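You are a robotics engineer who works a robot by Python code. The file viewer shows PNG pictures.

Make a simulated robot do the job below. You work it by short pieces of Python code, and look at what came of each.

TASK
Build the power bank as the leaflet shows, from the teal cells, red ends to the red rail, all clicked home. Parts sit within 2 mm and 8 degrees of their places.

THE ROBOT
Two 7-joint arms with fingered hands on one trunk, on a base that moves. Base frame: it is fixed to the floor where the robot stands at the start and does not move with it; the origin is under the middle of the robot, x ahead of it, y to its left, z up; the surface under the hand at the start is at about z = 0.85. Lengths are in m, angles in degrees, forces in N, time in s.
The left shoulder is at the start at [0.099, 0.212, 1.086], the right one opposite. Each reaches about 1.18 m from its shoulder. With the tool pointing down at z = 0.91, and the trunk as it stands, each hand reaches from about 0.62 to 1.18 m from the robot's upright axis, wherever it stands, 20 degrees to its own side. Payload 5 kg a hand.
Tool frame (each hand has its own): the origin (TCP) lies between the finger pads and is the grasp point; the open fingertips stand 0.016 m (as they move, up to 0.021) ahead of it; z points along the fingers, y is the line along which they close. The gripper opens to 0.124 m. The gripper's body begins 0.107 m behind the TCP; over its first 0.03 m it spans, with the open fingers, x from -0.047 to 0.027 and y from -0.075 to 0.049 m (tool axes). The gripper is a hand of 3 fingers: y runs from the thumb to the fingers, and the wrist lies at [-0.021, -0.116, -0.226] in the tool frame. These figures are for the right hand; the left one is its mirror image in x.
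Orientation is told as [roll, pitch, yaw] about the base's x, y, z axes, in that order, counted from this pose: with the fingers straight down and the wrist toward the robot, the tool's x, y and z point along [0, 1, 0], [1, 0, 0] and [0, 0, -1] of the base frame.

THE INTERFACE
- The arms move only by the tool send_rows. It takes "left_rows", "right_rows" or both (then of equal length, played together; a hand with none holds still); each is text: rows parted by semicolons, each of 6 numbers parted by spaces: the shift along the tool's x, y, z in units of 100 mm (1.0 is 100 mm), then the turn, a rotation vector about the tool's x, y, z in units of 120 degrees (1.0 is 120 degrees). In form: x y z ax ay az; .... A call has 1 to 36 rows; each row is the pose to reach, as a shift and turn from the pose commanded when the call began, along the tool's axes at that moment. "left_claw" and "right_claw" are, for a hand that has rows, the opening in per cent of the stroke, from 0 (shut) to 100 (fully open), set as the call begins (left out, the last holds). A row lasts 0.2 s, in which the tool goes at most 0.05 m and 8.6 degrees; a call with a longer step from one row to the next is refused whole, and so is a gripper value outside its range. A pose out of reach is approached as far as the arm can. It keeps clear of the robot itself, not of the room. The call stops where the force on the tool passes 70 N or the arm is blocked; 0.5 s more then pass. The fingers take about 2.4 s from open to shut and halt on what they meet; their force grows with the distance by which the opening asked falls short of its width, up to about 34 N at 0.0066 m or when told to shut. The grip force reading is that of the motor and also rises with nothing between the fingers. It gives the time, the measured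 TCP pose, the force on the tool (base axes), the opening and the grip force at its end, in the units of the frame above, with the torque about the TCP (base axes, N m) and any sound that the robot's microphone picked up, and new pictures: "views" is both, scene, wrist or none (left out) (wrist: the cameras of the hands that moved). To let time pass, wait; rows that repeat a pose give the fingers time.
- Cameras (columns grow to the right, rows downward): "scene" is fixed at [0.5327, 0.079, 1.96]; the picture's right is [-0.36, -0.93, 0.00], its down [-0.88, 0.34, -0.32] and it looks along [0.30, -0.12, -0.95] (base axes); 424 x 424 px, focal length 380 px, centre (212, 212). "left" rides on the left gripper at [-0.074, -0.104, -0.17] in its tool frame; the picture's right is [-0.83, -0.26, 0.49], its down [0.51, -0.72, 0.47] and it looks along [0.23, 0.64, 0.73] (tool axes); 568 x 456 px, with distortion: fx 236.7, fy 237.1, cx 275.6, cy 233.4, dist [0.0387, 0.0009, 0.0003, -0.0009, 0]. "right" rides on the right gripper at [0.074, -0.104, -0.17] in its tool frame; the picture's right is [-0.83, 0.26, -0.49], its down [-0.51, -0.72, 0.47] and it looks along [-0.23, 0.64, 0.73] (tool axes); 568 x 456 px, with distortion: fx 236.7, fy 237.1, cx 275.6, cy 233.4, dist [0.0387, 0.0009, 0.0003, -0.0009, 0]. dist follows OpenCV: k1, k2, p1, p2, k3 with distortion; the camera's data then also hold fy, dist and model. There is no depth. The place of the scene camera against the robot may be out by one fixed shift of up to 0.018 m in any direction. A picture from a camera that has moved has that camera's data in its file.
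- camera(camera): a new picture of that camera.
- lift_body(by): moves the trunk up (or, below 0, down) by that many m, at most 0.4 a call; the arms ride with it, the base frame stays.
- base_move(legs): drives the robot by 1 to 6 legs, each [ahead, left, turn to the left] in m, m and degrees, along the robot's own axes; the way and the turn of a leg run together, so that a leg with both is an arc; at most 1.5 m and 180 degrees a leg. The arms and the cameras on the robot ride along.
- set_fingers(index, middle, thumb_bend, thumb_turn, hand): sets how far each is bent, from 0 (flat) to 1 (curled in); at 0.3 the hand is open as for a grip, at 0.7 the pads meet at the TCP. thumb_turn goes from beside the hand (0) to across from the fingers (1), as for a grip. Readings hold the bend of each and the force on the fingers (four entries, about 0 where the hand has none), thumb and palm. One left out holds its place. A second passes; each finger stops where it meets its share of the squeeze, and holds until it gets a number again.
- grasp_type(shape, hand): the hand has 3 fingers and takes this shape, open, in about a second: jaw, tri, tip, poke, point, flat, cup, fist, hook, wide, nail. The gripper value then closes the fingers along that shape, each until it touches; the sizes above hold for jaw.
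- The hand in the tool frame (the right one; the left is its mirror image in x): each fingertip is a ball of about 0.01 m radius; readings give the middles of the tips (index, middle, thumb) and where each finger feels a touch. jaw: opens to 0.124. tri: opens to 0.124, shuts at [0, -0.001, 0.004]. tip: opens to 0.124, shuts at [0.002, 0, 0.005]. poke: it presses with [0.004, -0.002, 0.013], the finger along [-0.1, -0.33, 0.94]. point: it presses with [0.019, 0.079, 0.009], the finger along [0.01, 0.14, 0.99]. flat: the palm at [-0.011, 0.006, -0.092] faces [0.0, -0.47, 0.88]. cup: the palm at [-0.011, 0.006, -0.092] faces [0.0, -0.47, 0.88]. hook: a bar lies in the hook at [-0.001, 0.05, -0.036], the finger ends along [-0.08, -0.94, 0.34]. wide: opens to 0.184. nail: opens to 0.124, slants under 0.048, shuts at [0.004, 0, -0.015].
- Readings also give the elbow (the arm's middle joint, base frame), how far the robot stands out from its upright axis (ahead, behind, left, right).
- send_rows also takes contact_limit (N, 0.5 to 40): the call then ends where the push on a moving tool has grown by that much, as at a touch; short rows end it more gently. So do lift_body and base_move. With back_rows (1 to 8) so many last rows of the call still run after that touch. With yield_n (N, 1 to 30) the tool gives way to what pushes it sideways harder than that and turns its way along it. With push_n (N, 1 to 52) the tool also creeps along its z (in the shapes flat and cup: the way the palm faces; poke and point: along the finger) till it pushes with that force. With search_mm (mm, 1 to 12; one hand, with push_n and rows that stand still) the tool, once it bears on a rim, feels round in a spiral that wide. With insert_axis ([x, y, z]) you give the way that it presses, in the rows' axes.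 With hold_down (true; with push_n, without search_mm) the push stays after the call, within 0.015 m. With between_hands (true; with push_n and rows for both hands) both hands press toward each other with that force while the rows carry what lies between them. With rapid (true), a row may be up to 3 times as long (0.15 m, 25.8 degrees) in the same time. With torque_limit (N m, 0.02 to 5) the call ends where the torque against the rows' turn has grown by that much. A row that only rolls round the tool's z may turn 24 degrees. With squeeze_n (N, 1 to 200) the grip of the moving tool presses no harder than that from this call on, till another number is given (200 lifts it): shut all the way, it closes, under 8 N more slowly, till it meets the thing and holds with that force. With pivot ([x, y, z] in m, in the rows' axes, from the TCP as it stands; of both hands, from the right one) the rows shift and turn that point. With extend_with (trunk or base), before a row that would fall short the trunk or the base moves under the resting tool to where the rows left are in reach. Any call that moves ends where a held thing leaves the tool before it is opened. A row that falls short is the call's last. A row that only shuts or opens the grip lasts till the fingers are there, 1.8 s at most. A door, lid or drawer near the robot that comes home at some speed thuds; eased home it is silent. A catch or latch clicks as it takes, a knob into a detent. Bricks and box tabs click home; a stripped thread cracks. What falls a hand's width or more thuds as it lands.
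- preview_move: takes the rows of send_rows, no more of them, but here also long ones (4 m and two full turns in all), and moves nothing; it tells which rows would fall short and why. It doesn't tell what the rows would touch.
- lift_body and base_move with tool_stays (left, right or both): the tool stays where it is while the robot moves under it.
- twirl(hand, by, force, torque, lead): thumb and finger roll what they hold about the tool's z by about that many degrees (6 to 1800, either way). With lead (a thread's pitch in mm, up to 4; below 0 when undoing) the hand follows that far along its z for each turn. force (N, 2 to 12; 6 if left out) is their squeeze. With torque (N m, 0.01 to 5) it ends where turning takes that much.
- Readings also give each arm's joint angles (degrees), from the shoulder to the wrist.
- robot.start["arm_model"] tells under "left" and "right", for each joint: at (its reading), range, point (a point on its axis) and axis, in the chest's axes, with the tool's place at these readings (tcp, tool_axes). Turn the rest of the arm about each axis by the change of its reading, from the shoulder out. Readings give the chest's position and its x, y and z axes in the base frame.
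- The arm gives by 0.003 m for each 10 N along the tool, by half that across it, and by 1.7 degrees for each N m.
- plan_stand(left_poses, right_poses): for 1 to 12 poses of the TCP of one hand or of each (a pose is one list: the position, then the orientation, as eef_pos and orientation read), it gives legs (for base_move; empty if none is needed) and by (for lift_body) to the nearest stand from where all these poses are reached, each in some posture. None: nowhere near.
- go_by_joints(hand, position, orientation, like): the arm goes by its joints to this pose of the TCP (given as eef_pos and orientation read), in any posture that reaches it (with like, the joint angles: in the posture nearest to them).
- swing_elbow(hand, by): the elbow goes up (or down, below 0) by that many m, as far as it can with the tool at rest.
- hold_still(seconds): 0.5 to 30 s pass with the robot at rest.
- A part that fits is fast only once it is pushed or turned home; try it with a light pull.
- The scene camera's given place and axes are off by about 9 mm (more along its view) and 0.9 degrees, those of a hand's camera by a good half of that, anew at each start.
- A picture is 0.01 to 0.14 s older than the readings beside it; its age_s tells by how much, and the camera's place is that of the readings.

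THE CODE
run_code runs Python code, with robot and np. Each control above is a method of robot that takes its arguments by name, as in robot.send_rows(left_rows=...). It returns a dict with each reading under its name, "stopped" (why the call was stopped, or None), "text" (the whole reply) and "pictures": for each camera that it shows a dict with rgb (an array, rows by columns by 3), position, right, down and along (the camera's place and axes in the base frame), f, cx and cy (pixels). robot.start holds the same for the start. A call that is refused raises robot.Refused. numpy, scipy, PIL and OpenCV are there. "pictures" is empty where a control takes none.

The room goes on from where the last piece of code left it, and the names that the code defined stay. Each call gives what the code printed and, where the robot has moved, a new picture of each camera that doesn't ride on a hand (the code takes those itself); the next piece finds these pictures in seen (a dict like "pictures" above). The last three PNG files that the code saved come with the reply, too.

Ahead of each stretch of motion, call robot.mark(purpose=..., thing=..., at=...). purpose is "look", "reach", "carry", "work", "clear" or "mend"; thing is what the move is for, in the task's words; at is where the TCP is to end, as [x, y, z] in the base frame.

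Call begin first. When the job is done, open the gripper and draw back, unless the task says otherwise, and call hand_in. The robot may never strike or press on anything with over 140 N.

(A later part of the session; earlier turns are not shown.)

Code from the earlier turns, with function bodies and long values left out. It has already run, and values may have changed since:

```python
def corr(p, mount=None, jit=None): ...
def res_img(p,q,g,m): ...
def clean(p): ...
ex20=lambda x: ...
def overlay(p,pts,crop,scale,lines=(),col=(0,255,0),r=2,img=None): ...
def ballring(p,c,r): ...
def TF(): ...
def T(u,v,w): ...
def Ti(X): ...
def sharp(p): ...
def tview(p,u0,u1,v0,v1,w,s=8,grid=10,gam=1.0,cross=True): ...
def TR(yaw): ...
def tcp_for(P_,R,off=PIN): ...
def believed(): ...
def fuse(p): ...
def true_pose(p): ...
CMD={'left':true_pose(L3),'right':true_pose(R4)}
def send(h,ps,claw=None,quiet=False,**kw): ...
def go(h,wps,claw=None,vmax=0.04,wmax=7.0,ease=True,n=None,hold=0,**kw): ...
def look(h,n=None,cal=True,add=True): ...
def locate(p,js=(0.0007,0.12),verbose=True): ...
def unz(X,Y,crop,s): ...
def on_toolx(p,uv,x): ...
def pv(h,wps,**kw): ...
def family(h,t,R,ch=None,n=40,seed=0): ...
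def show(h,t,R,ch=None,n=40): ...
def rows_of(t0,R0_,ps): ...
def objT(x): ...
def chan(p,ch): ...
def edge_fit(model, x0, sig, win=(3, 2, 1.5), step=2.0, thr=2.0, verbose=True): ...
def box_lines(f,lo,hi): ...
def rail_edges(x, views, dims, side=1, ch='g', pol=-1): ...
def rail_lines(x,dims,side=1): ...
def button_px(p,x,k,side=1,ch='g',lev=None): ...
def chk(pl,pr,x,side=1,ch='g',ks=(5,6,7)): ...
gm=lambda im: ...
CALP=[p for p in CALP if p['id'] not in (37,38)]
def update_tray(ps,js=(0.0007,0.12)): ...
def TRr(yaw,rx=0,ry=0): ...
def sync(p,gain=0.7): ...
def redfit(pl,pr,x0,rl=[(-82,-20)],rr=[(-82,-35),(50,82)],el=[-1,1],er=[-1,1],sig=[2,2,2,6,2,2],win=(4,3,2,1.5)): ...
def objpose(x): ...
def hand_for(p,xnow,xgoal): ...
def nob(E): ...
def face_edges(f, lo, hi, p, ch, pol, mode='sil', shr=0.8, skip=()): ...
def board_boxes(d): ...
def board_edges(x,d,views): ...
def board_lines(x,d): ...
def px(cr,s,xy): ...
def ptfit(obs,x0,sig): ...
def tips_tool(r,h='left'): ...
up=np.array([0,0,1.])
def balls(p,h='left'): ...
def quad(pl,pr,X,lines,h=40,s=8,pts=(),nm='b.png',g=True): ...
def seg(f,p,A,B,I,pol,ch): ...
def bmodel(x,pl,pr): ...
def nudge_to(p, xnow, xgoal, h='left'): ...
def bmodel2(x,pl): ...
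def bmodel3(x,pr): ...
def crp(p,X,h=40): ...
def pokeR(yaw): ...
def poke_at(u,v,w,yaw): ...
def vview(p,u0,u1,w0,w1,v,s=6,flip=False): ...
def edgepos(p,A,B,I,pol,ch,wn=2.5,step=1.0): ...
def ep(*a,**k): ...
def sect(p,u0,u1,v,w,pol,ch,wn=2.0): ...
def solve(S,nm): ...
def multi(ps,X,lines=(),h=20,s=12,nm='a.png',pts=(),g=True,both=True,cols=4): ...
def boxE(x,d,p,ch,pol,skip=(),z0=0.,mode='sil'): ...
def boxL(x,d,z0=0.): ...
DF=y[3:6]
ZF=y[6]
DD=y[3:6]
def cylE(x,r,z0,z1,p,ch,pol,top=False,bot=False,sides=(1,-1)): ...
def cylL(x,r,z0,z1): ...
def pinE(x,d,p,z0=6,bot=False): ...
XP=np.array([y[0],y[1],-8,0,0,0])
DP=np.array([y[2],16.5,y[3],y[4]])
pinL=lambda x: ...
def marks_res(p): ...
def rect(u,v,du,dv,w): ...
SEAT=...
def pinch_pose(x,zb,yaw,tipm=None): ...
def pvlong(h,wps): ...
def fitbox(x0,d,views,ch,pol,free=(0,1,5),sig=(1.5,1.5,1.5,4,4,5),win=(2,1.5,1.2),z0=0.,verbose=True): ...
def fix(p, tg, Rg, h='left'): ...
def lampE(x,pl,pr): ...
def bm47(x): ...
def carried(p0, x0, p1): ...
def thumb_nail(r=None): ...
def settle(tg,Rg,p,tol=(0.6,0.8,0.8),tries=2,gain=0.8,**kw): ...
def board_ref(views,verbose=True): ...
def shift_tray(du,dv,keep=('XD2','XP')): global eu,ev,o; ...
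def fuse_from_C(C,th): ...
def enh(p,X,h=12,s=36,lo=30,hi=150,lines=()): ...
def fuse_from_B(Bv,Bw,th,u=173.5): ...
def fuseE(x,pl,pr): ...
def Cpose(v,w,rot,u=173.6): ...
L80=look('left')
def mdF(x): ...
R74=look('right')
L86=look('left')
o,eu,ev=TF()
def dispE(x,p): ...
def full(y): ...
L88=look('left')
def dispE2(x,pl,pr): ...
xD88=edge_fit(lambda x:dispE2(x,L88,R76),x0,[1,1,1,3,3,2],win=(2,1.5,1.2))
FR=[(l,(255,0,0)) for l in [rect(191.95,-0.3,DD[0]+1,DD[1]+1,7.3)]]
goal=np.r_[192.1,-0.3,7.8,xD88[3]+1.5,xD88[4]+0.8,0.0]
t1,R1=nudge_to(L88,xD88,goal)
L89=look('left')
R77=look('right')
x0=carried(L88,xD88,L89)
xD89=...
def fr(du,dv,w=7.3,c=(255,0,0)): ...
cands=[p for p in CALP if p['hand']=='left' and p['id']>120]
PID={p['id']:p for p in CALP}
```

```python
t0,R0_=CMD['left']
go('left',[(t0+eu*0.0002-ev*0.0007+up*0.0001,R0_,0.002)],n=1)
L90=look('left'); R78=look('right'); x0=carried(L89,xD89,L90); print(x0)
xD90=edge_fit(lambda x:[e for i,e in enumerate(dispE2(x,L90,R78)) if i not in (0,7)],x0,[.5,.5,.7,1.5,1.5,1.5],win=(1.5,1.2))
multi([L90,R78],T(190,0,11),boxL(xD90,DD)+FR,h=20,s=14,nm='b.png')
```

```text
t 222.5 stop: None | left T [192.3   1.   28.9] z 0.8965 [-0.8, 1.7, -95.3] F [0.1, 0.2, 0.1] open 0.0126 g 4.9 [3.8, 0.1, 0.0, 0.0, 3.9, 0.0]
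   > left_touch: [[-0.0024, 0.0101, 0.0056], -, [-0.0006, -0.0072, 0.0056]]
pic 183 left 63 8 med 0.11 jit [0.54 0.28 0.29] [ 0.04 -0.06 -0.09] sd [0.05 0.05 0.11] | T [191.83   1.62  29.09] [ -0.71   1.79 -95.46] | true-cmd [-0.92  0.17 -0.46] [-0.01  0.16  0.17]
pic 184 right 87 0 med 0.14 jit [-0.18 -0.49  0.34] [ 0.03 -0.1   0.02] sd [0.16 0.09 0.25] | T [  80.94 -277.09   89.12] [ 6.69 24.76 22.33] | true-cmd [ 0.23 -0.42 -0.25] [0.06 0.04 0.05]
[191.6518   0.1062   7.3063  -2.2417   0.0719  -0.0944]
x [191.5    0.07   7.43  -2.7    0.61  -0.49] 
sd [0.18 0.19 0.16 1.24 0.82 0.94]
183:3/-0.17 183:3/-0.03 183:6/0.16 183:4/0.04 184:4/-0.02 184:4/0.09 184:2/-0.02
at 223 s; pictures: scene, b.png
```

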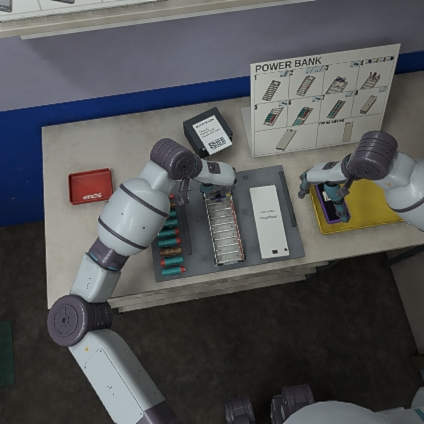

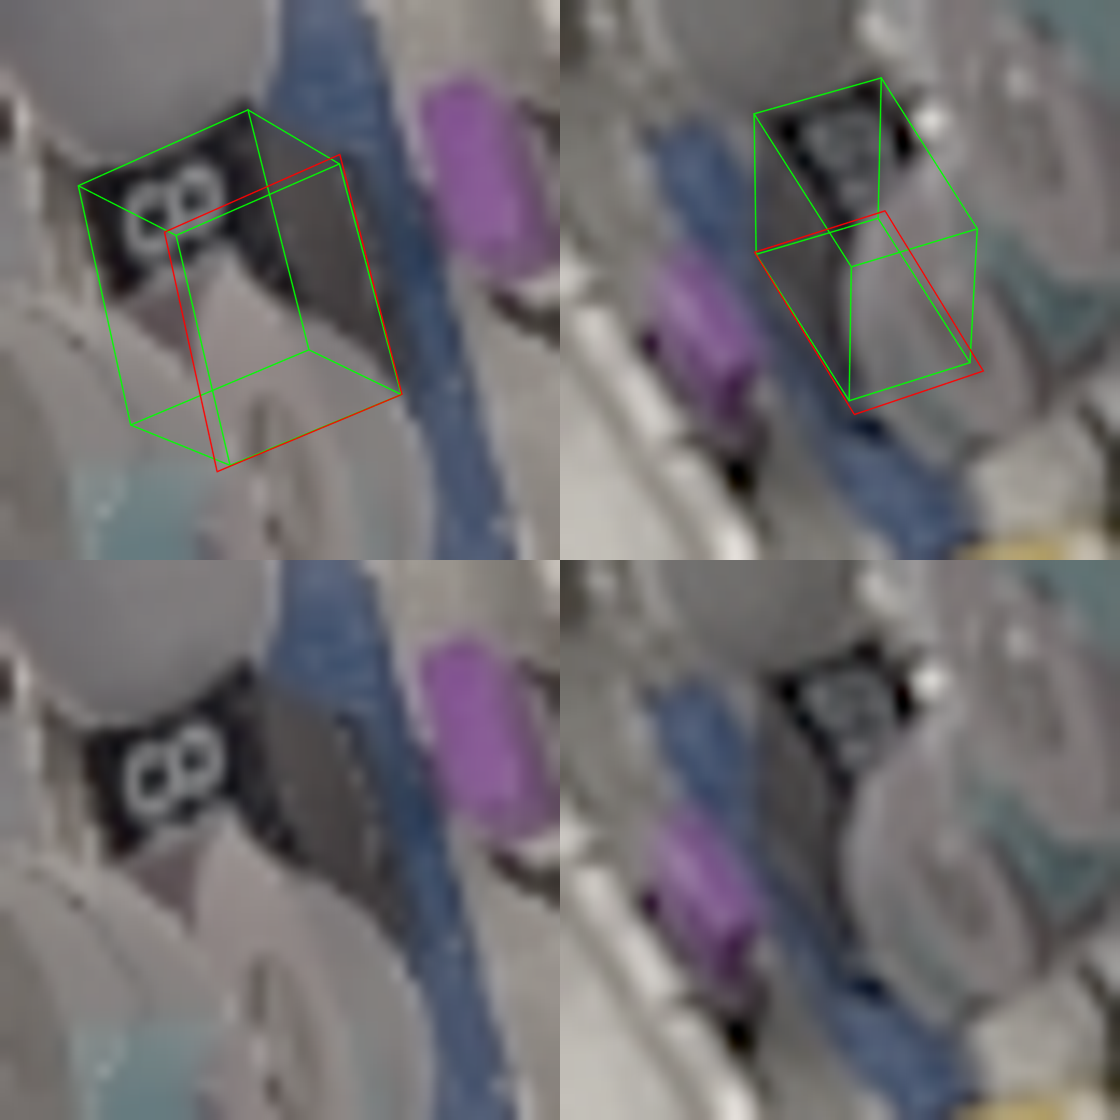

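```python
L91=look('left'); x0=carried(L90,xD90,L91); print(x0)
```

```text
pic 185 left 63 8 med 0.11 jit [0.54 0.28 0.29] [ 0.04 -0.06 -0.09] sd [0.05 0.05 0.11] | T [191.84   1.62  29.09] [ -0.71   1.78 -95.46] | true-cmd [-0.91  0.17 -0.46] [-0.01  0.16  0.17]
[191.5019   0.0734   7.4361  -2.7041   0.6137  -0.4862]
at 223 s; pictures: none, as the robot has not moved
```

```python
t0,R0_=CMD['left']
go('left',[(t0+eu*0.0005-ev*0.0005,R0_,0.002)],n=1)
L92=look('left'); x0=carried(L91,xD90,L92); print(x0)
```

```text
t 222.9 stop: None | left T [192.7   0.   29.8] z 0.8974 [-0.8, 1.7, -95.3] F [0.1, -0.2, 0.0] open 0.0126 g 5.0 [3.8, 0.0, 0.0, 0.0, 3.8, 0.0]
   > left_touch: [[-0.0022, 0.0101, 0.0057], -, [-0.0016, -0.0067, 0.0053]]
pic 186 left 65 8 med 0.09 jit [ 0.22  0.75 -0.24] [ 0.03 -0.07 -0.08] sd [0.05 0.05 0.1 ] | T [192.64   0.55  29.08] [ -0.72   1.75 -95.45] | true-cmd [-0.61 -0.4  -0.47] [-0.04  0.17  0.18]
[192.3038  -1.0118   7.4239  -2.7322   0.625   -0.4788]
at 223 s; pictures: scene
```

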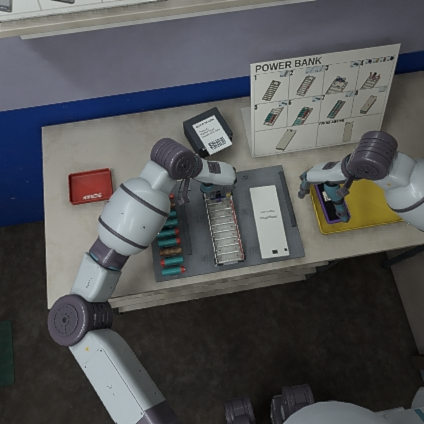

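```python
R79=look('right')
xD92=edge_fit(lambda x:[e for i,e in enumerate(dispE2(x,L92,R79)) if i not in (0,7)],x0,[.5,.5,.7,1.5,1.5,1.5],win=(1.5,1.2))
multi([L92,R79],T(190,0,11),boxL(xD92,DD)+FR,h=20,s=14,nm='b.png')
```

```text
pic 187 right 85 0 med 0.12 jit [-0.24 -0.4   0.44] [ 0.02 -0.11  0.02] sd [0.16 0.09 0.25] | T [  80.83 -277.03   89.22] [ 6.67 24.75 22.31] | true-cmd [ 0.11 -0.36 -0.16] [0.05 0.02 0.04]
x [192.22  -0.96   7.5   -2.82   1.07  -0.99] 
sd [0.17 0.18 0.15 1.19 0.8  0.94]
186:3/-0.09 186:3/-0.02 186:6/0.13 186:4/0.04 187:4/-0.04 187:4/0.16 187:2/-0.03
at 223 s; pictures: b.png
```

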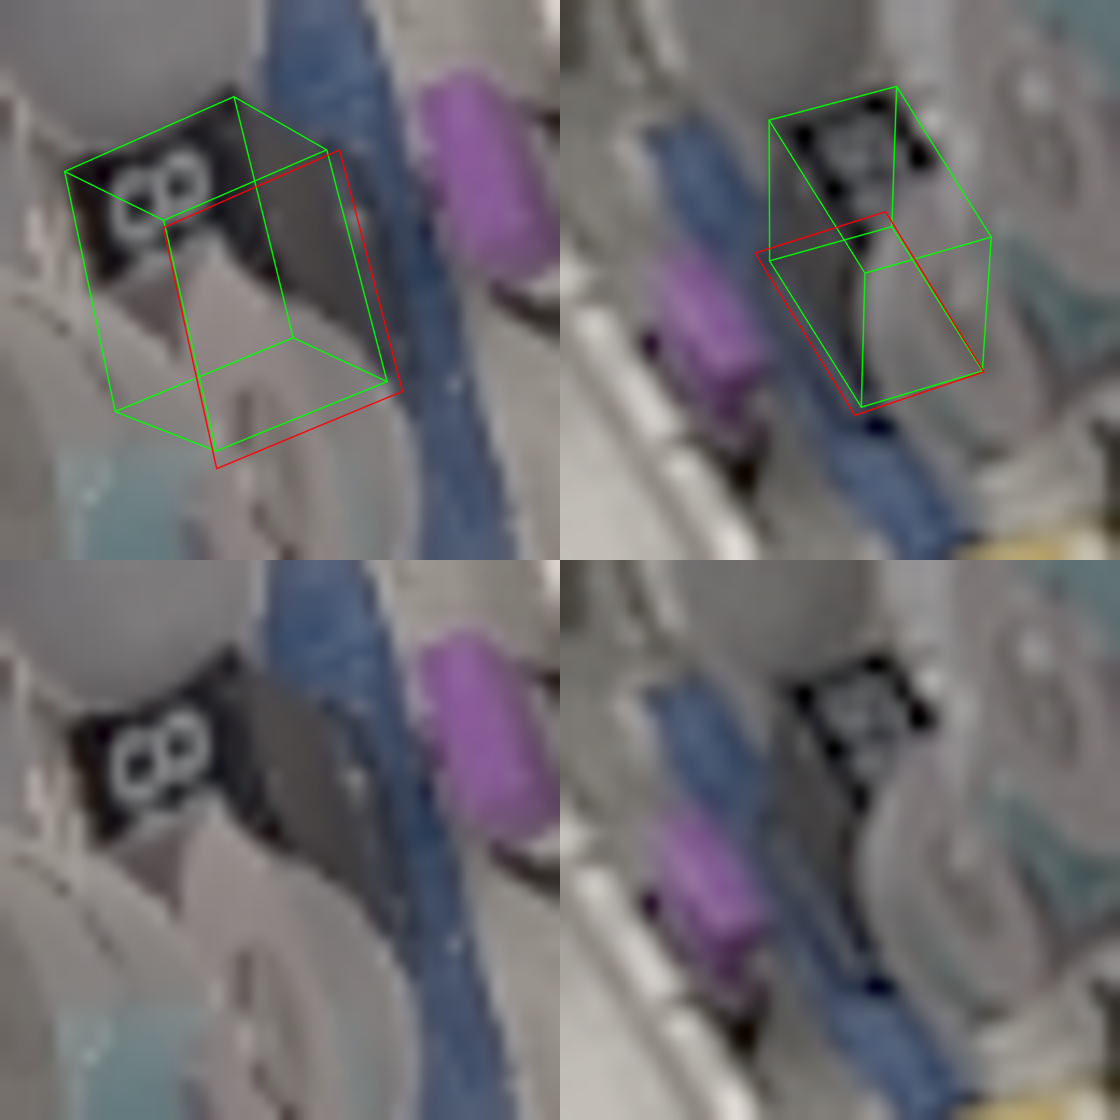

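```python
t0,R0_=CMD['left']
go('left',[(t0-eu*0.0001+ev*0.0007-up*0.0004,R0_,0.002)],n=1)
L93=look('left'); xD93=carried(L92,xD92,L93); print(xD93)
e=xD93[:2]-[192.05,-0.4]
if np.all(np.abs(e)<0.42):
    t0,R0_=CMD['left']
    go('left',[(t0,R0_)],claw=17,n=1,hold=1)
    L94=look('left'); R80=look('right')
    multi([L94,R80],T(190,0,11),boxL(SEAT['disp'],DD),h=20,s=14,nm='b.png')
```

```text
t 223.2 stop: None | left T [192.6   0.1  29.9] z 0.8975 [-0.8, 1.7, -95.3] F [0.0, 0.2, -0.7] open 0.0126 g 4.8 [3.9, 0.0, 0.0, 0.1, 3.8, 0.0]
   > left_touch: [[-0.0017, 0.0099, 0.0051], -, [-0.0007, -0.007, 0.0055]]
pic 188 left 67 8 med 0.10 jit [ 0.26  0.7  -0.23] [ 0.06 -0.09 -0.08] sd [0.05 0.05 0.11] | T [192.61   0.59  29.2 ] [ -0.7    1.78 -95.45] | true-cmd [-0.54 -1.06  0.05] [-0.02  0.15  0.18]
[192.1979  -0.9109   7.6261  -2.7896   1.0437  -0.9838]
at 223 s; pictures: scene
```

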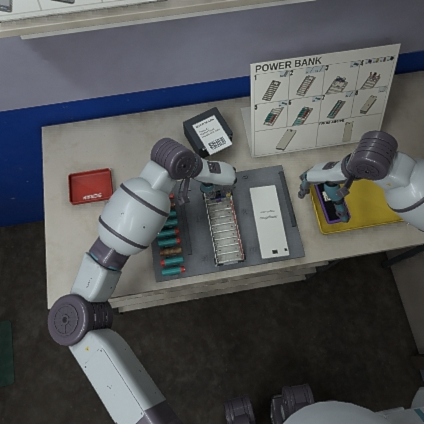

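```python
t0,R0_=CMD['left']
go('left',[(t0,R0_)],claw=18,n=1,hold=1)
L94=look('left'); R80=look('right')
multi([L94,R80],T(190,0,11),boxL(SEAT['disp'],DD),h=20,s=14,nm='b.png')
xD94=edge_fit(lambda x:[e for i,e in enumerate(dispE2(x,L94,R80)) if i not in (0,7)],SEAT['disp']+[0,0,.5,0,0,0],[.7,.7,1.5,5,5,2],win=(2.5,1.5,1.2))
```

```text
t 224.6 stop: None | left T [192.6   0.1  29.9] z 0.8975 [-0.8, 1.7, -95.3] F [0.6, -0.1, 0.8] open 0.021 g 0.0 [0.2, 0.0, 0.0, 0.0, 0.0, 0.1]
   > left_mean force: [0.2, 0.3, 0.15]
   > right_mean force: [-0.14, 0.0, 0.17]
pic 189 left 65 8 med 0.11 jit [ 0.22  0.71 -0.19] [ 0.03 -0.1  -0.09] sd [0.05 0.05 0.11] | T [192.58   0.59  29.29] [ -0.68   1.75 -95.45] | true-cmd [-0.57 -1.07  0.14] [-0.05  0.13  0.17]
pic 190 right 87 0 med 0.12 jit [-0.15 -0.48  0.31] [ 0.03 -0.11  0.02] sd [0.15 0.09 0.24] | T [  80.87 -277.05   89.19] [ 6.68 24.74 22.32] | true-cmd [ 0.15 -0.38 -0.18] [0.06 0.02 0.05]
x [191.65  -0.64   4.4   -1.65   1.67   0.33] 
sd [0.26 0.35 0.18 2.43 1.1  1.06]
189:2/-0.37 189:3/-0.18 189:6/0.03 189:4/-0.17 190:4/0.03 190:1/-0.09 190:2/0.40
at 225 s; pictures: scene, b.png
```

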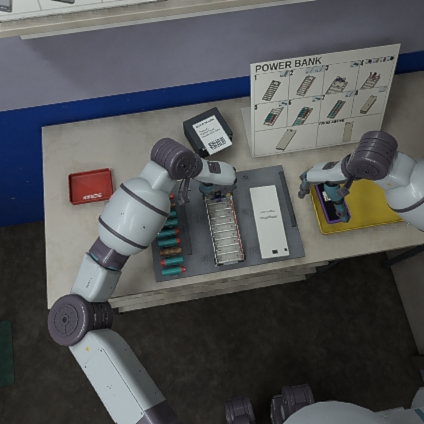

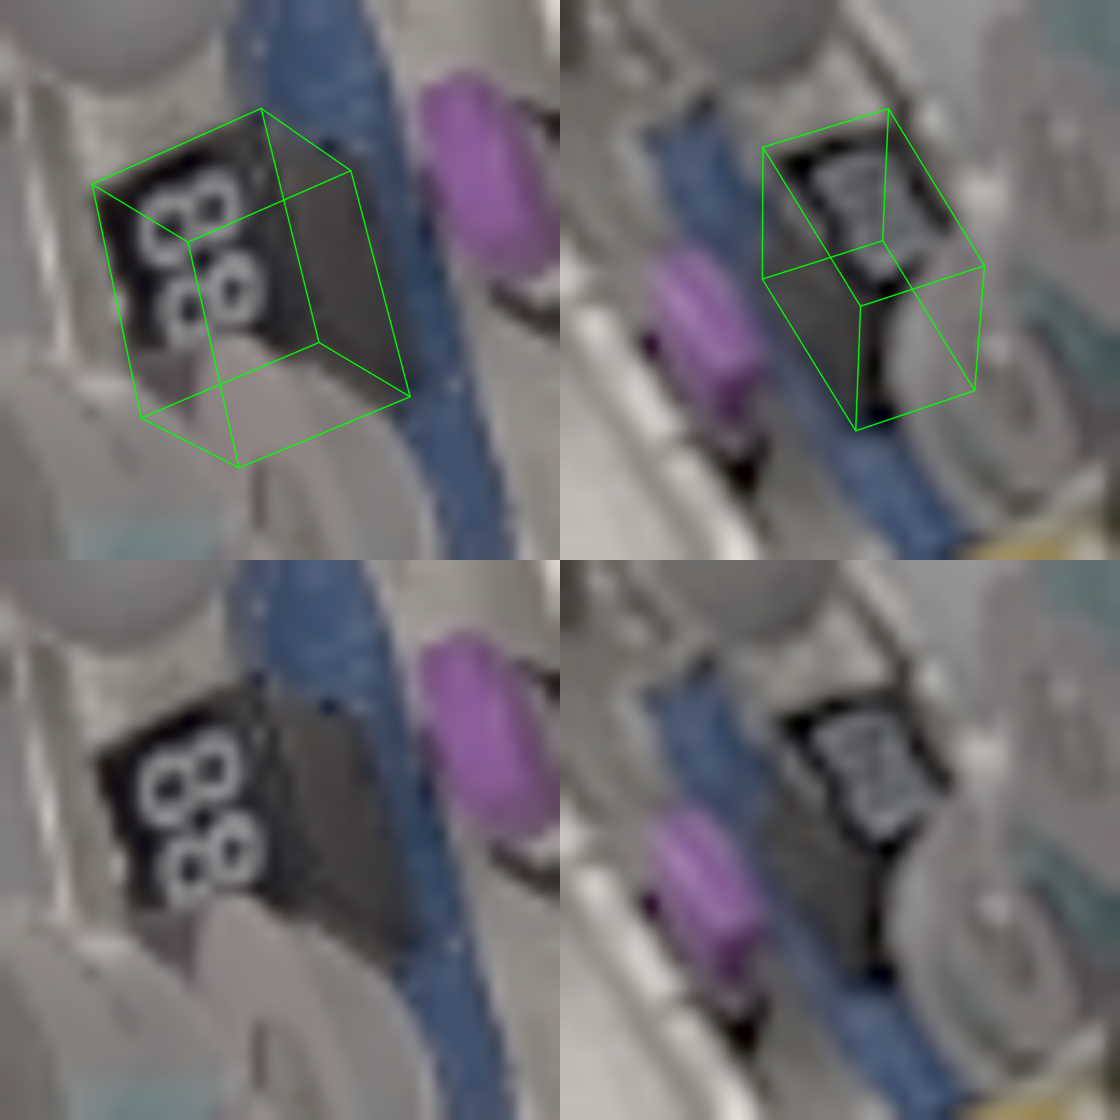

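```python
sync(L94,0.7); t0,R0_=CMD['left']
robot.mark(purpose='work',thing='display',at=list(np.round(T(192.8,-1.2,31),4)))
go('left',[(T(192.8,-1.2,36.5),TR(-86),0.004)])
t0,R0_=CMD['left']
go('left',[(t0-up*0.002,R0_)],claw=0,squeeze_n=5,n=3)
t0,R0_=CMD['left']
r=send('left',[(t0,R0_)]*6,push_n=12)
L95=look('left'); print(Ti(balls(L95)))
```

```text
t 225.7 stop: None | left T [191.7  -1.6  35.7] z 0.9033 [-0.2, 0.3, -96.5] F [-0.1, -0.2, 0.0] open 0.0213 g 0.1 [0.0, 0.0, 0.0, 0.1, 0.0, 0.0]
t 227.4 stop: None | left T [193.2  -2.5  33.1] z 0.9007 [-0.3, 0.3, -96.5] F [-1.3, 0.1, 0.5] open 0.0 g 5.3 [0.0, 0.0, 0.0, 0.0, 0.0, 0.1]
t 229.1 stop: None | left T [192.1  -2.2  32.6] z 0.9002 [0.1, 0.3, -96.5] F [1.5, 0.1, 10.5] open 0.0 g 5.0 [12.0, 0.1, 0.1, 0.0, 0.0, 0.0]
   > left_mean force: [1.03, 0.07, 10.07]
   > left_touch: [[-0.0019, 0.0042, 0.0092], -, -]
   > right_mean force: [-0.08, -0.14, -0.1]
pic 191 left 71 8 med 0.09 jit [0.   0.36 1.06] [-0.07  0.05  0.06] sd [0.05 0.05 0.1 ] | T [192.73  -1.83  32.39] [ -0.02   0.19 -96.44] | true-cmd [ 0.64  0.37 -0.21] [-0.09  0.13  0.06]
[[191.3253 -10.4277  25.9601]
 [205.6781  -0.2484  98.6858]
 [193.2761   4.7376  28.1092]]
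at 229 s; pictures: scene
```

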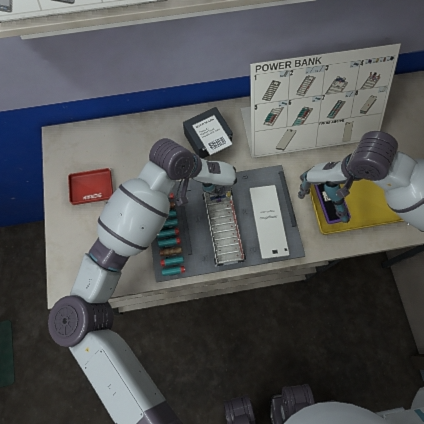

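```python
t0,R0_=CMD['left']; CMD['left']=(t0-up*0.0058,R0_)
XP[2]=-8
RgP=TRr(-88,-4); TM=np.array([-0.85,0.8,5.4])/1000
tgP=objT(XP)((0,0,DP[3]-0.6))-RgP@TM; print(Ti(tgP))
robot.mark(purpose='reach',thing='orange pin',at=list(np.round(tgP,4)))
go('left',[(t0+up*0.009,R0_,0.012),(tgP+up*0.022,RgP,0.02),(tgP+up*0.016,RgP,0.008)],claw=None)
L96=look('left'); R81=look('right'); print(Ti(balls(L96)))
multi([L96,R81],T(XP[0],XP[1],8),pinL(XP),h=26,s=11,nm='b.png',pts=list(balls(L96)[[0,2]]))
multi([L96,R81],T(190,0,11),boxL(SEAT['disp'],DD)+boxL(SEAT['fuse'],DF,ZF),h=26,s=11,nm='a.png')
```

```text
[244.2147 -14.5466  18.8244]
t 230.8 stop: None | left T [245.8 -13.8  34. ] z 0.9016 [-0.5, -4.1, -98.5] F [0.6, -1.1, -0.5] open 0.0 g 4.8 [0.0, 0.0, 0.0, 0.0, 0.0, 0.0]
pic 192 left 97 7 med 0.09 jit [-0.11  0.62  0.55] [ 0.   -0.03 -0.  ] sd [0.04 0.04 0.09] | T [244.84 -12.77  33.69] [ -0.42  -4.1  -98.41] | true-cmd [ 0.62  1.78 -1.14] [-0.06  0.29 -0.01]
pic 193 right 90 0 med 0.09 jit [-0.83 -0.44  0.57] [0.06 0.01 0.03] sd [0.15 0.09 0.25] | T [  80.88 -277.05   89.25] [ 6.66 24.75 22.32] | true-cmd [ 0.17 -0.38 -0.12] [0.05 0.02 0.05]
[[242.9152 -22.0951  27.6515]
 [258.5711  -5.3667  99.3619]
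 [246.488   -6.6723  28.3303]]
at 238 s; pictures: scene, b.png, a.png
```

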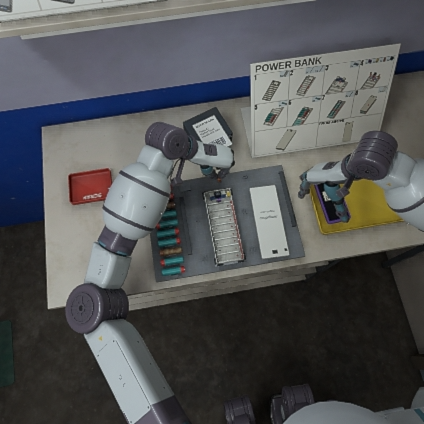

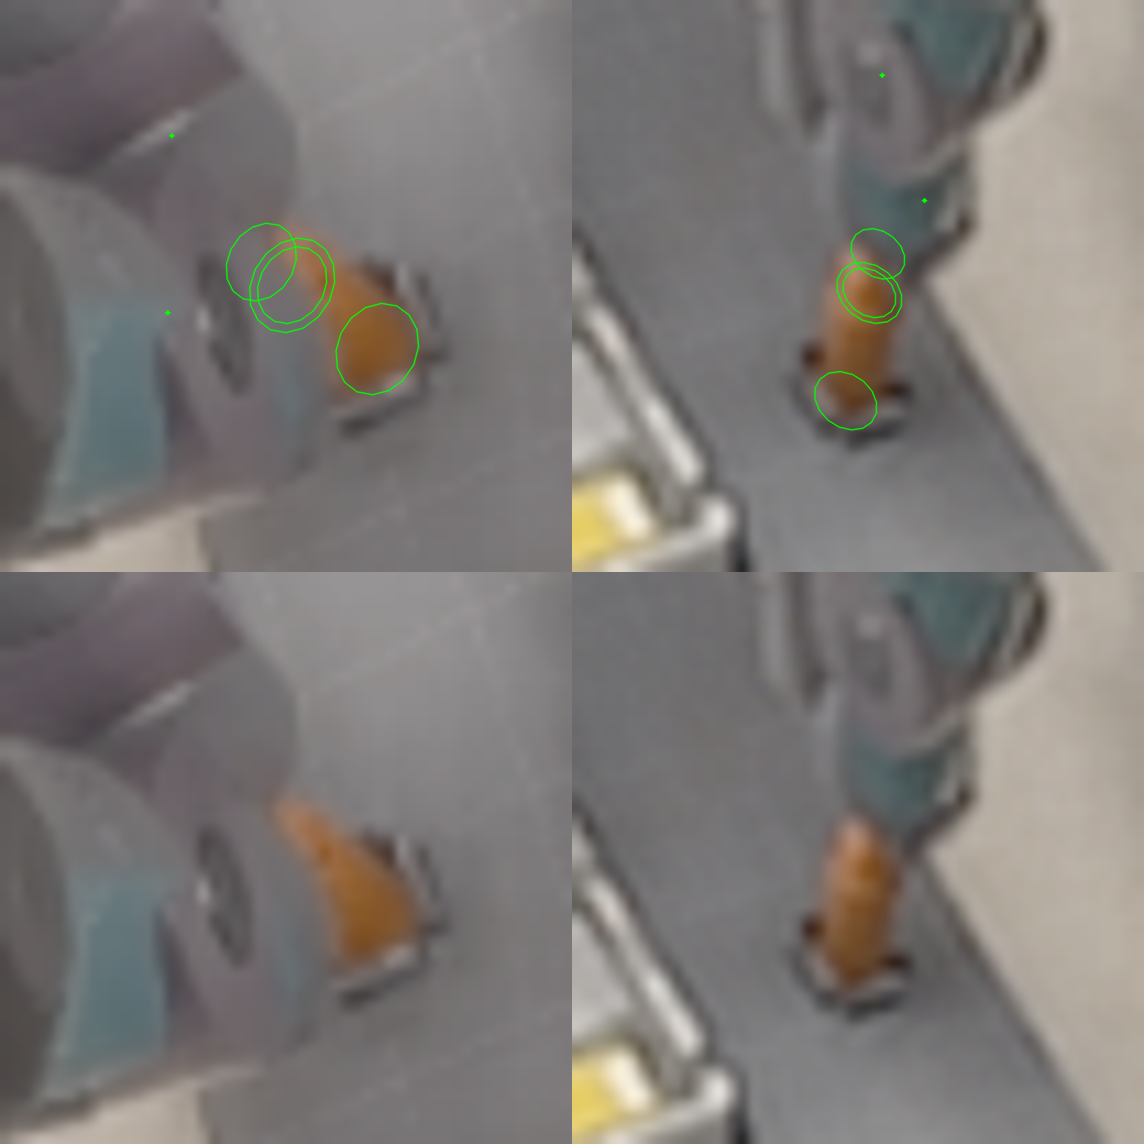

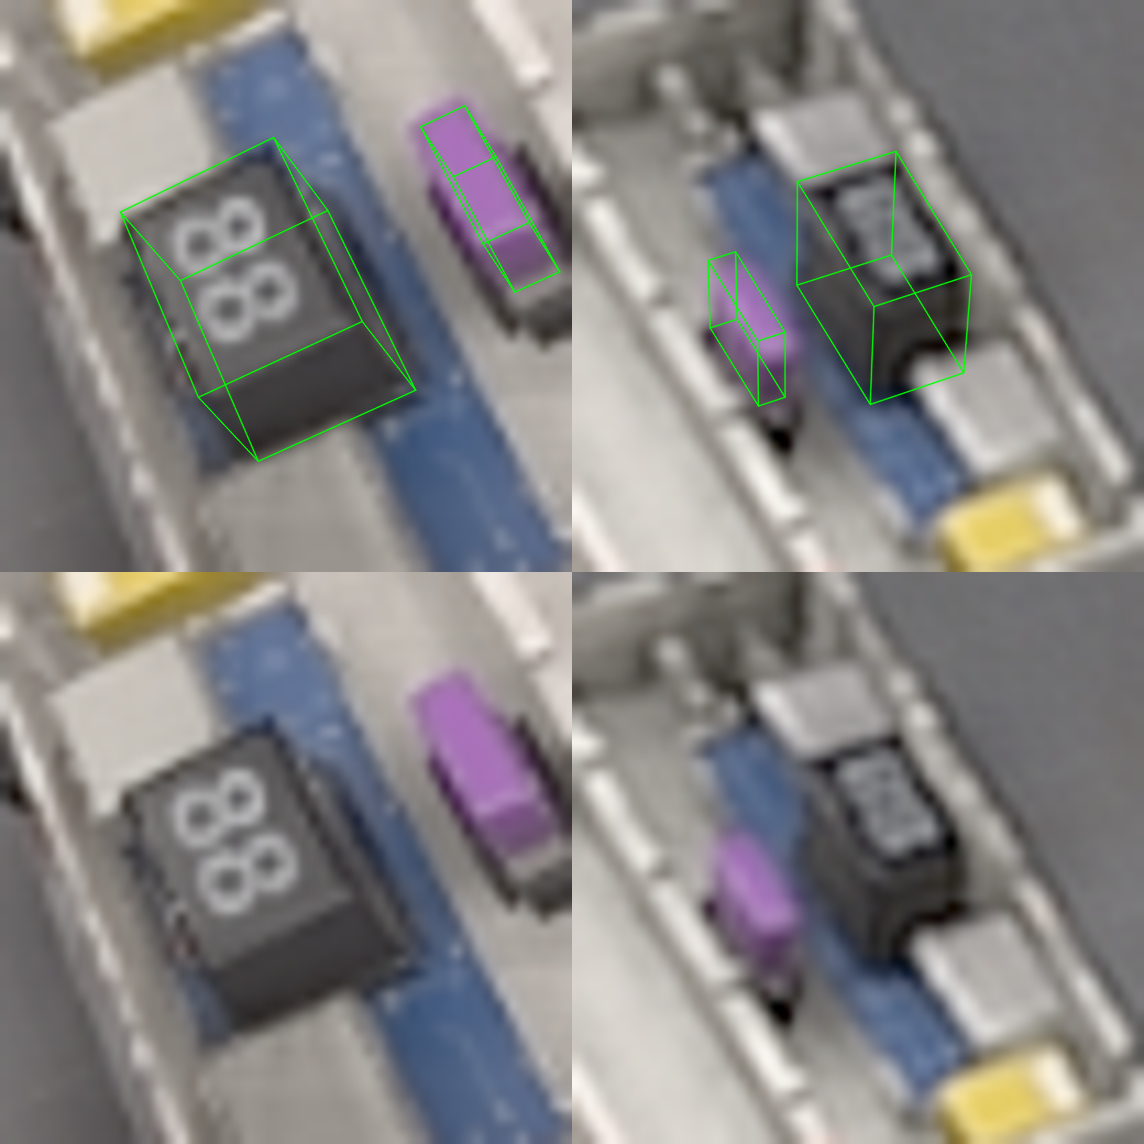

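```python
def fullP(y): return np.r_[y[0],y[1],-8,y[2],y[3],0]
y=edge_fit(lambda y:cylE(fullP(y),DP[0],5,15,L96,'red',1,sides=(-1,))+cylE(fullP(y),DP[0],4,9,L96,'red',1,sides=(1,))+cylE(fullP(y),DP[0],6,15,R81,'red',1)+cylE(fullP(y),DP[0],6,15,R74,'red',1)+cylE(fullP(y),DP[0],6,15,L80,'red',1),[243.4,-15.75,0,0],[1,1,.5,.5],win=(2,1.5))
XP2=fullP(y)
multi([L96,R74,L80,L86],T(XP[0],XP[1],4),pinL(XP2),h=16,s=14,nm='b.png')
```

```text
x [243.06 -15.67   0.02  -0.1 ] 
sd [0.22 0.19 0.49 0.49]
- 192:1/0.36 193:3/-0.03 193:3/-0.15 175:3/0.11 175:3/-0.08 164:3/-0.26 164:3/0.07
at 238 s; pictures: b.png
```

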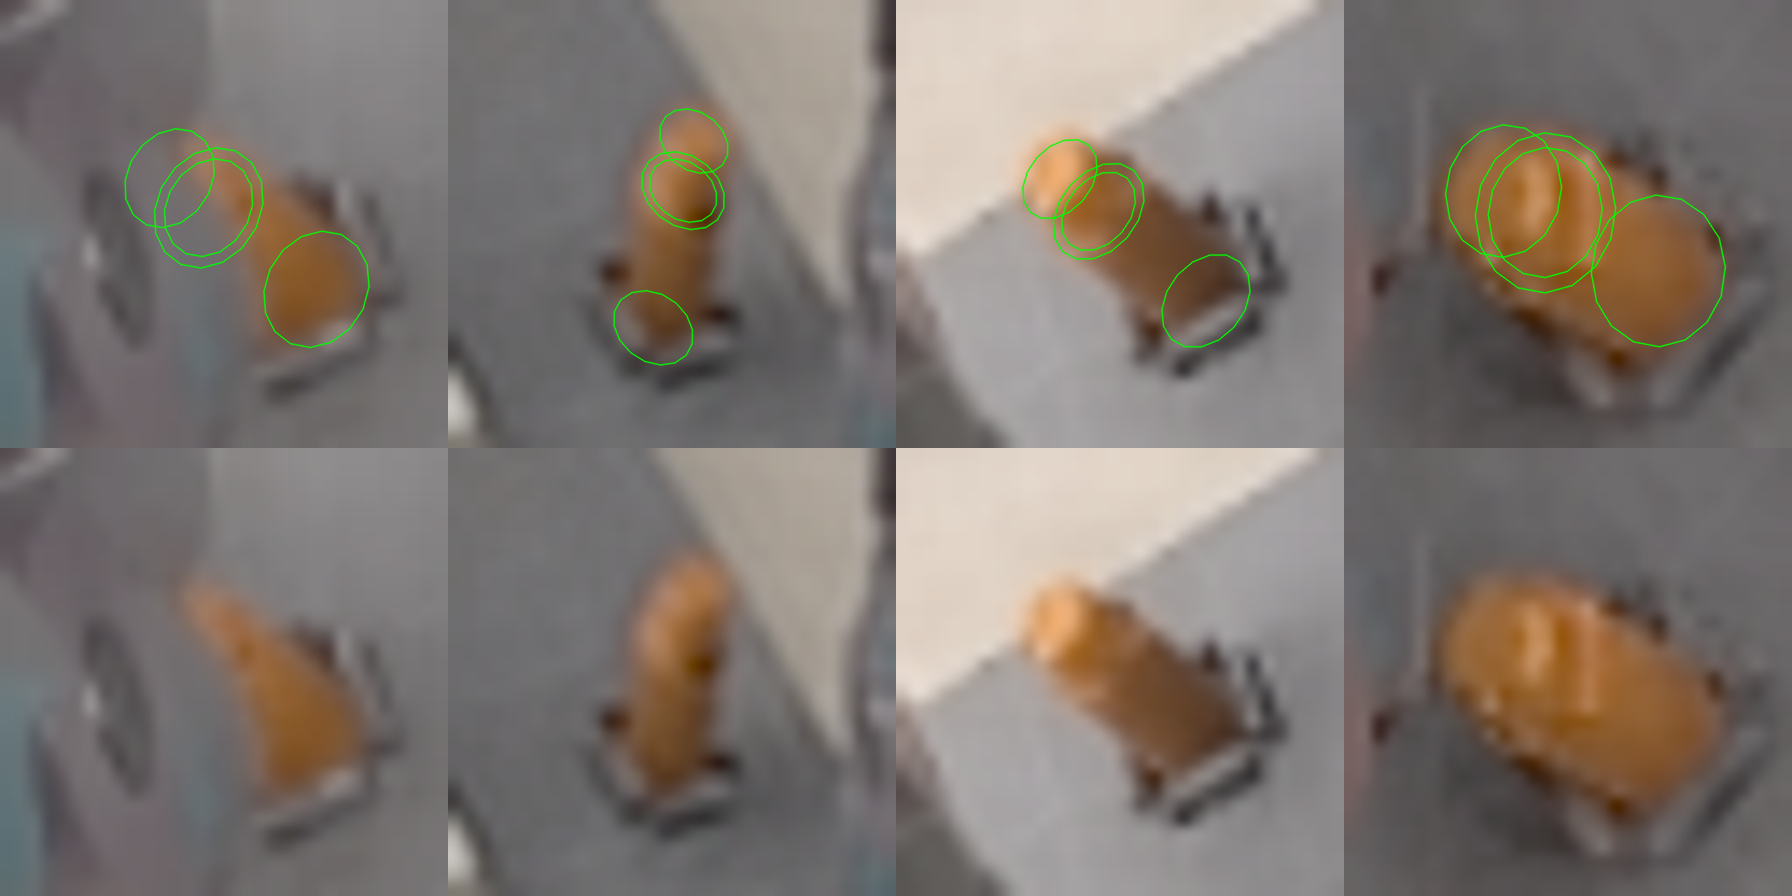

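```python
XP[:2]=[243.15,-15.85]
tgP=objT(XP)((0,0,DP[3]-0.6))-RgP@TM
sync(L96,0.7)
t0,R0_=CMD['left']
go('left',[(tgP+up*0.0135,RgP,0.0012),(tgP,RgP,0.004)],claw=14,contact_limit=4)
L97=look('left'); print(Ti(balls(L97)),Ti(balls(L97))[[0,2]].mean(0),Ti(tgP))
R82=look('right')
multi([L97,R82],T(XP[0],XP[1],8),pinL(XP),h=22,s=12,nm='b.png',pts=list(balls(L97)[[0,2]]))
```

```text
t 242.2 stop: None | left T [243.8 -16.6  18.1] z 0.8857 [-0.4, -4.1, -98.5] F [0.2, 0.5, -0.1] open 0.0184 g 0.1 [0.0, 0.1, 0.0, 0.0, 0.1, 0.0]
pic 194 left 78 6 med 0.11 jit [0.4  1.27 0.28] [0.02 0.02 0.03] sd [0.03 0.04 0.09] | T [244.1  -15.39  18.14] [ -0.45  -4.08 -98.42] | true-cmd [ 0.13 -0.75 -0.68] [-0.04  0.32 -0.02]
[[243.0929 -36.4709  14.2411]
 [257.0277  -9.0225  74.3621]
 [243.7689   1.7992  13.2041]] [243.4309 -17.3359  13.7226] [243.9716 -14.6462  18.8244]
pic 195 right 86 0 med 0.12 jit [-0.8  -0.38  0.25] [ 0.1  -0.09  0.01] sd [0.16 0.09 0.25] | T [  80.87 -277.1    88.88] [ 6.71 24.69 22.34] | true-cmd [ 0.16 -0.43 -0.5 ] [ 0.1  -0.02  0.06]
at 242 s; pictures: scene, b.png
```

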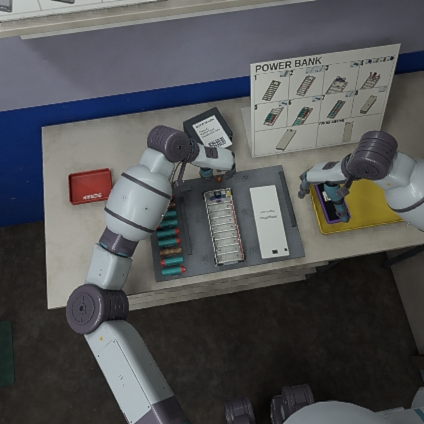

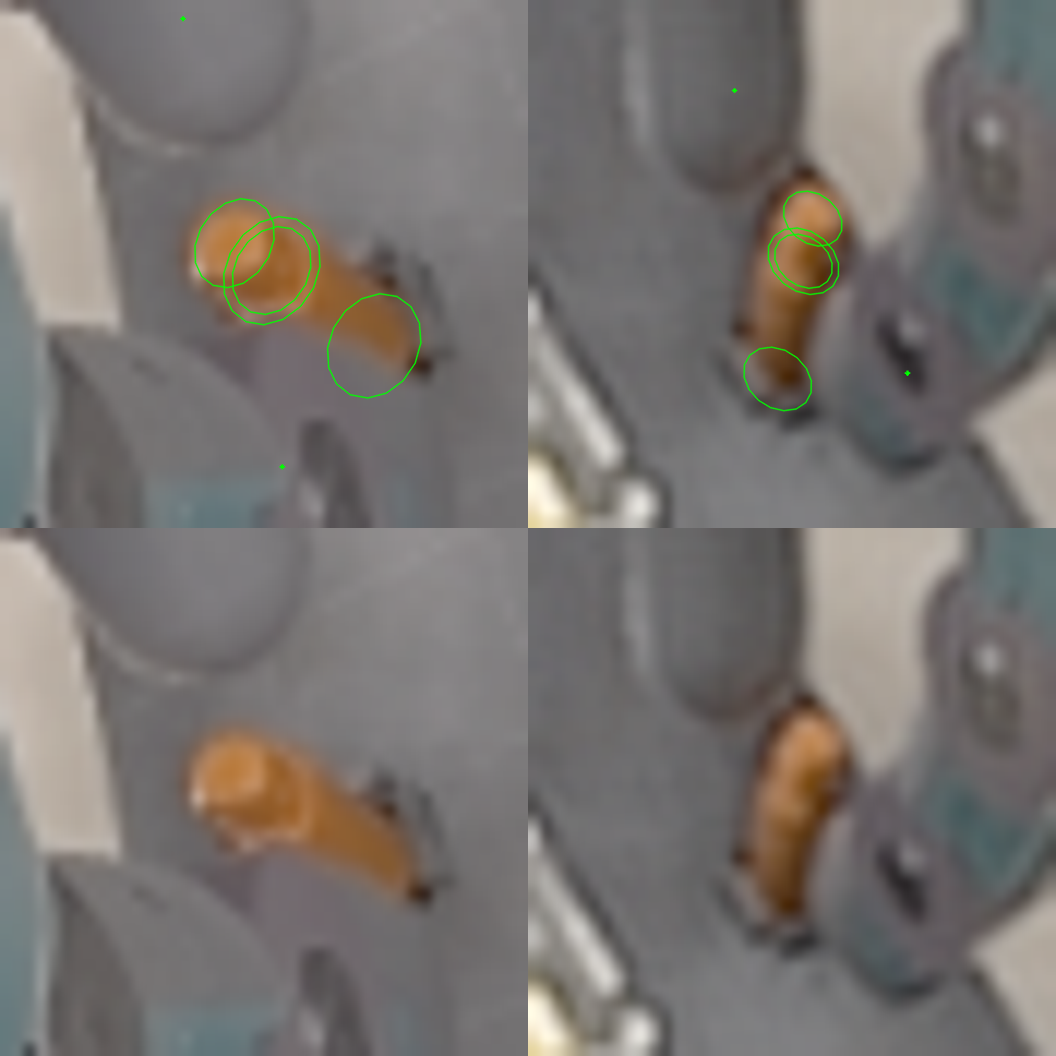

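```python
t0,R0_=CMD['left']
go('left',[(t0,R0_)],claw=0,squeeze_n=5,n=1,hold=2)
L98=look('left'); R83=look('right'); print(Ti(balls(L98)),Ti(balls(L98))[[0,2]].mean(0))
multi([L98,R83],T(XP[0],XP[1],6),pinL(XP),h=18,s=15,nm='b.png',pts=list(balls(L98)[[0,2]]))
```

```text
t 243.9 stop: None | left T [244.  -16.6  18.1] z 0.8857 [-0.4, -4.1, -98.5] F [-0.8, -0.4, -0.5] open 0.0044 g 5.6 [3.8, 0.0, 0.0, 0.0, 3.4, 0.0]
   > left_mean force: [0.02, 0.19, -0.01]
   > left_touch: [[-0.0011, 0.0046, 0.0053], -, [0.0007, -0.0031, 0.0062]]
   > right_mean force: [0.04, -0.05, -0.04]
pic 196 left 80 6 med 0.11 jit [0.39 1.34 0.25] [ 0.01 -0.01  0.05] sd [0.03 0.04 0.09] | T [244.17 -15.42  18.13] [ -0.42  -4.08 -98.4 ] | true-cmd [ 0.2  -0.77 -0.7 ] [-0.04  0.29 -0.  ]
pic 197 right 88 0 med 0.12 jit [-0.8  -0.4   0.53] [ 0.06 -0.04  0.01] sd [0.16 0.09 0.25] | T [  80.93 -277.11   89.17] [ 6.69 24.75 22.34] | true-cmd [ 0.21 -0.44 -0.21] [0.07 0.04 0.05]
[[242.0058 -29.0995  13.0003]
 [257.202   -8.1061  83.1068]
 [244.6097  -6.1248  13.1471]] [243.3077 -17.6121  13.0737]
at 244 s; pictures: scene, b.png
```

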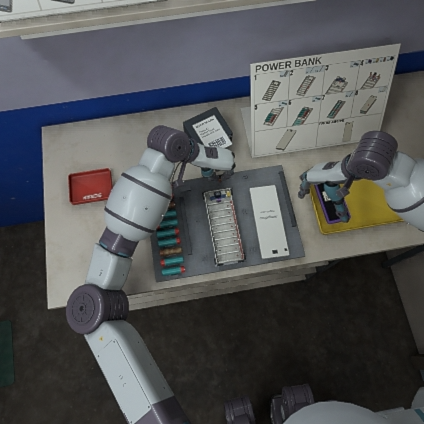

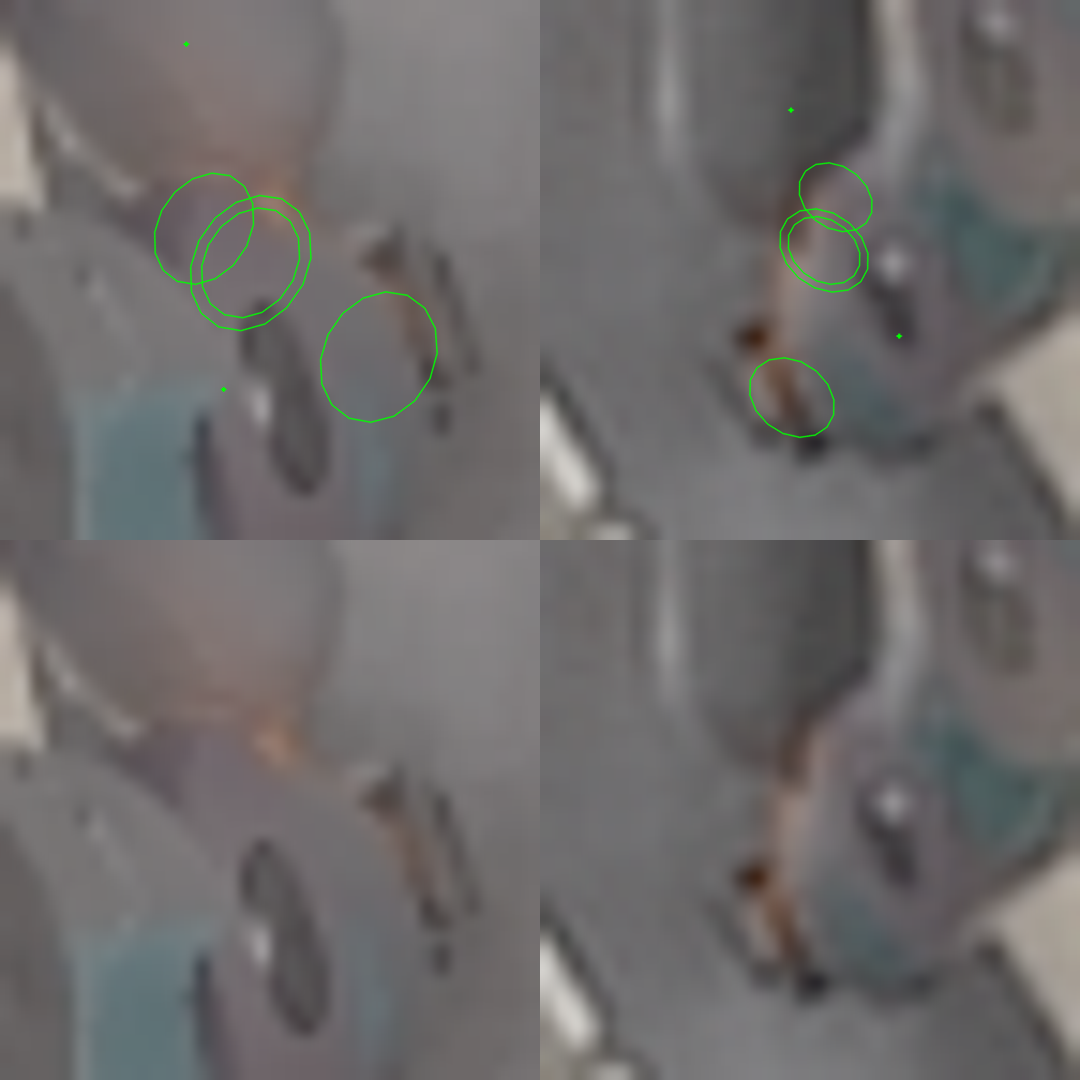

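```python
SP=SEAT['pin']
Ls=cylL(SP,DP[0],6.8,6.81)[:1]+[(rect(189.8,32,9.6,9.6,6.8),(255,0,0)),(rect(189.8,32,9.6,9.6,0),(0,0,255))]
multi([L96,L98,PID[135],R83],T(189.8,32,5),Ls,h=20,s=12,nm='b.png')
print(board_ref([(L96,[1,2],[(-22,-12),(12,22)]),(L97,[1,2],[(-22,-12),(12,22)])]))
```

```text
x [192.    -0.23   0.16] 
sd [0.04 0.04 0.11]
192:6/0.02 192:6/0.02 192:6/1.12 192:6/0.47 192:5/0.15 192:1/1.13 192:4/0.96 192:5/-0.00 192:5/-0.07 192:6/-0.13 194:6/0.03 194:6/0.02 194:5/1.06 194:5/0.10 194:5/0.07 194:1/0.04 194:4/1.04 194:5/0.22 194:5/-0.06 194:6/-0.10
[192.0018  -0.2276   0.1626]
at 244 s; pictures: b.png
```

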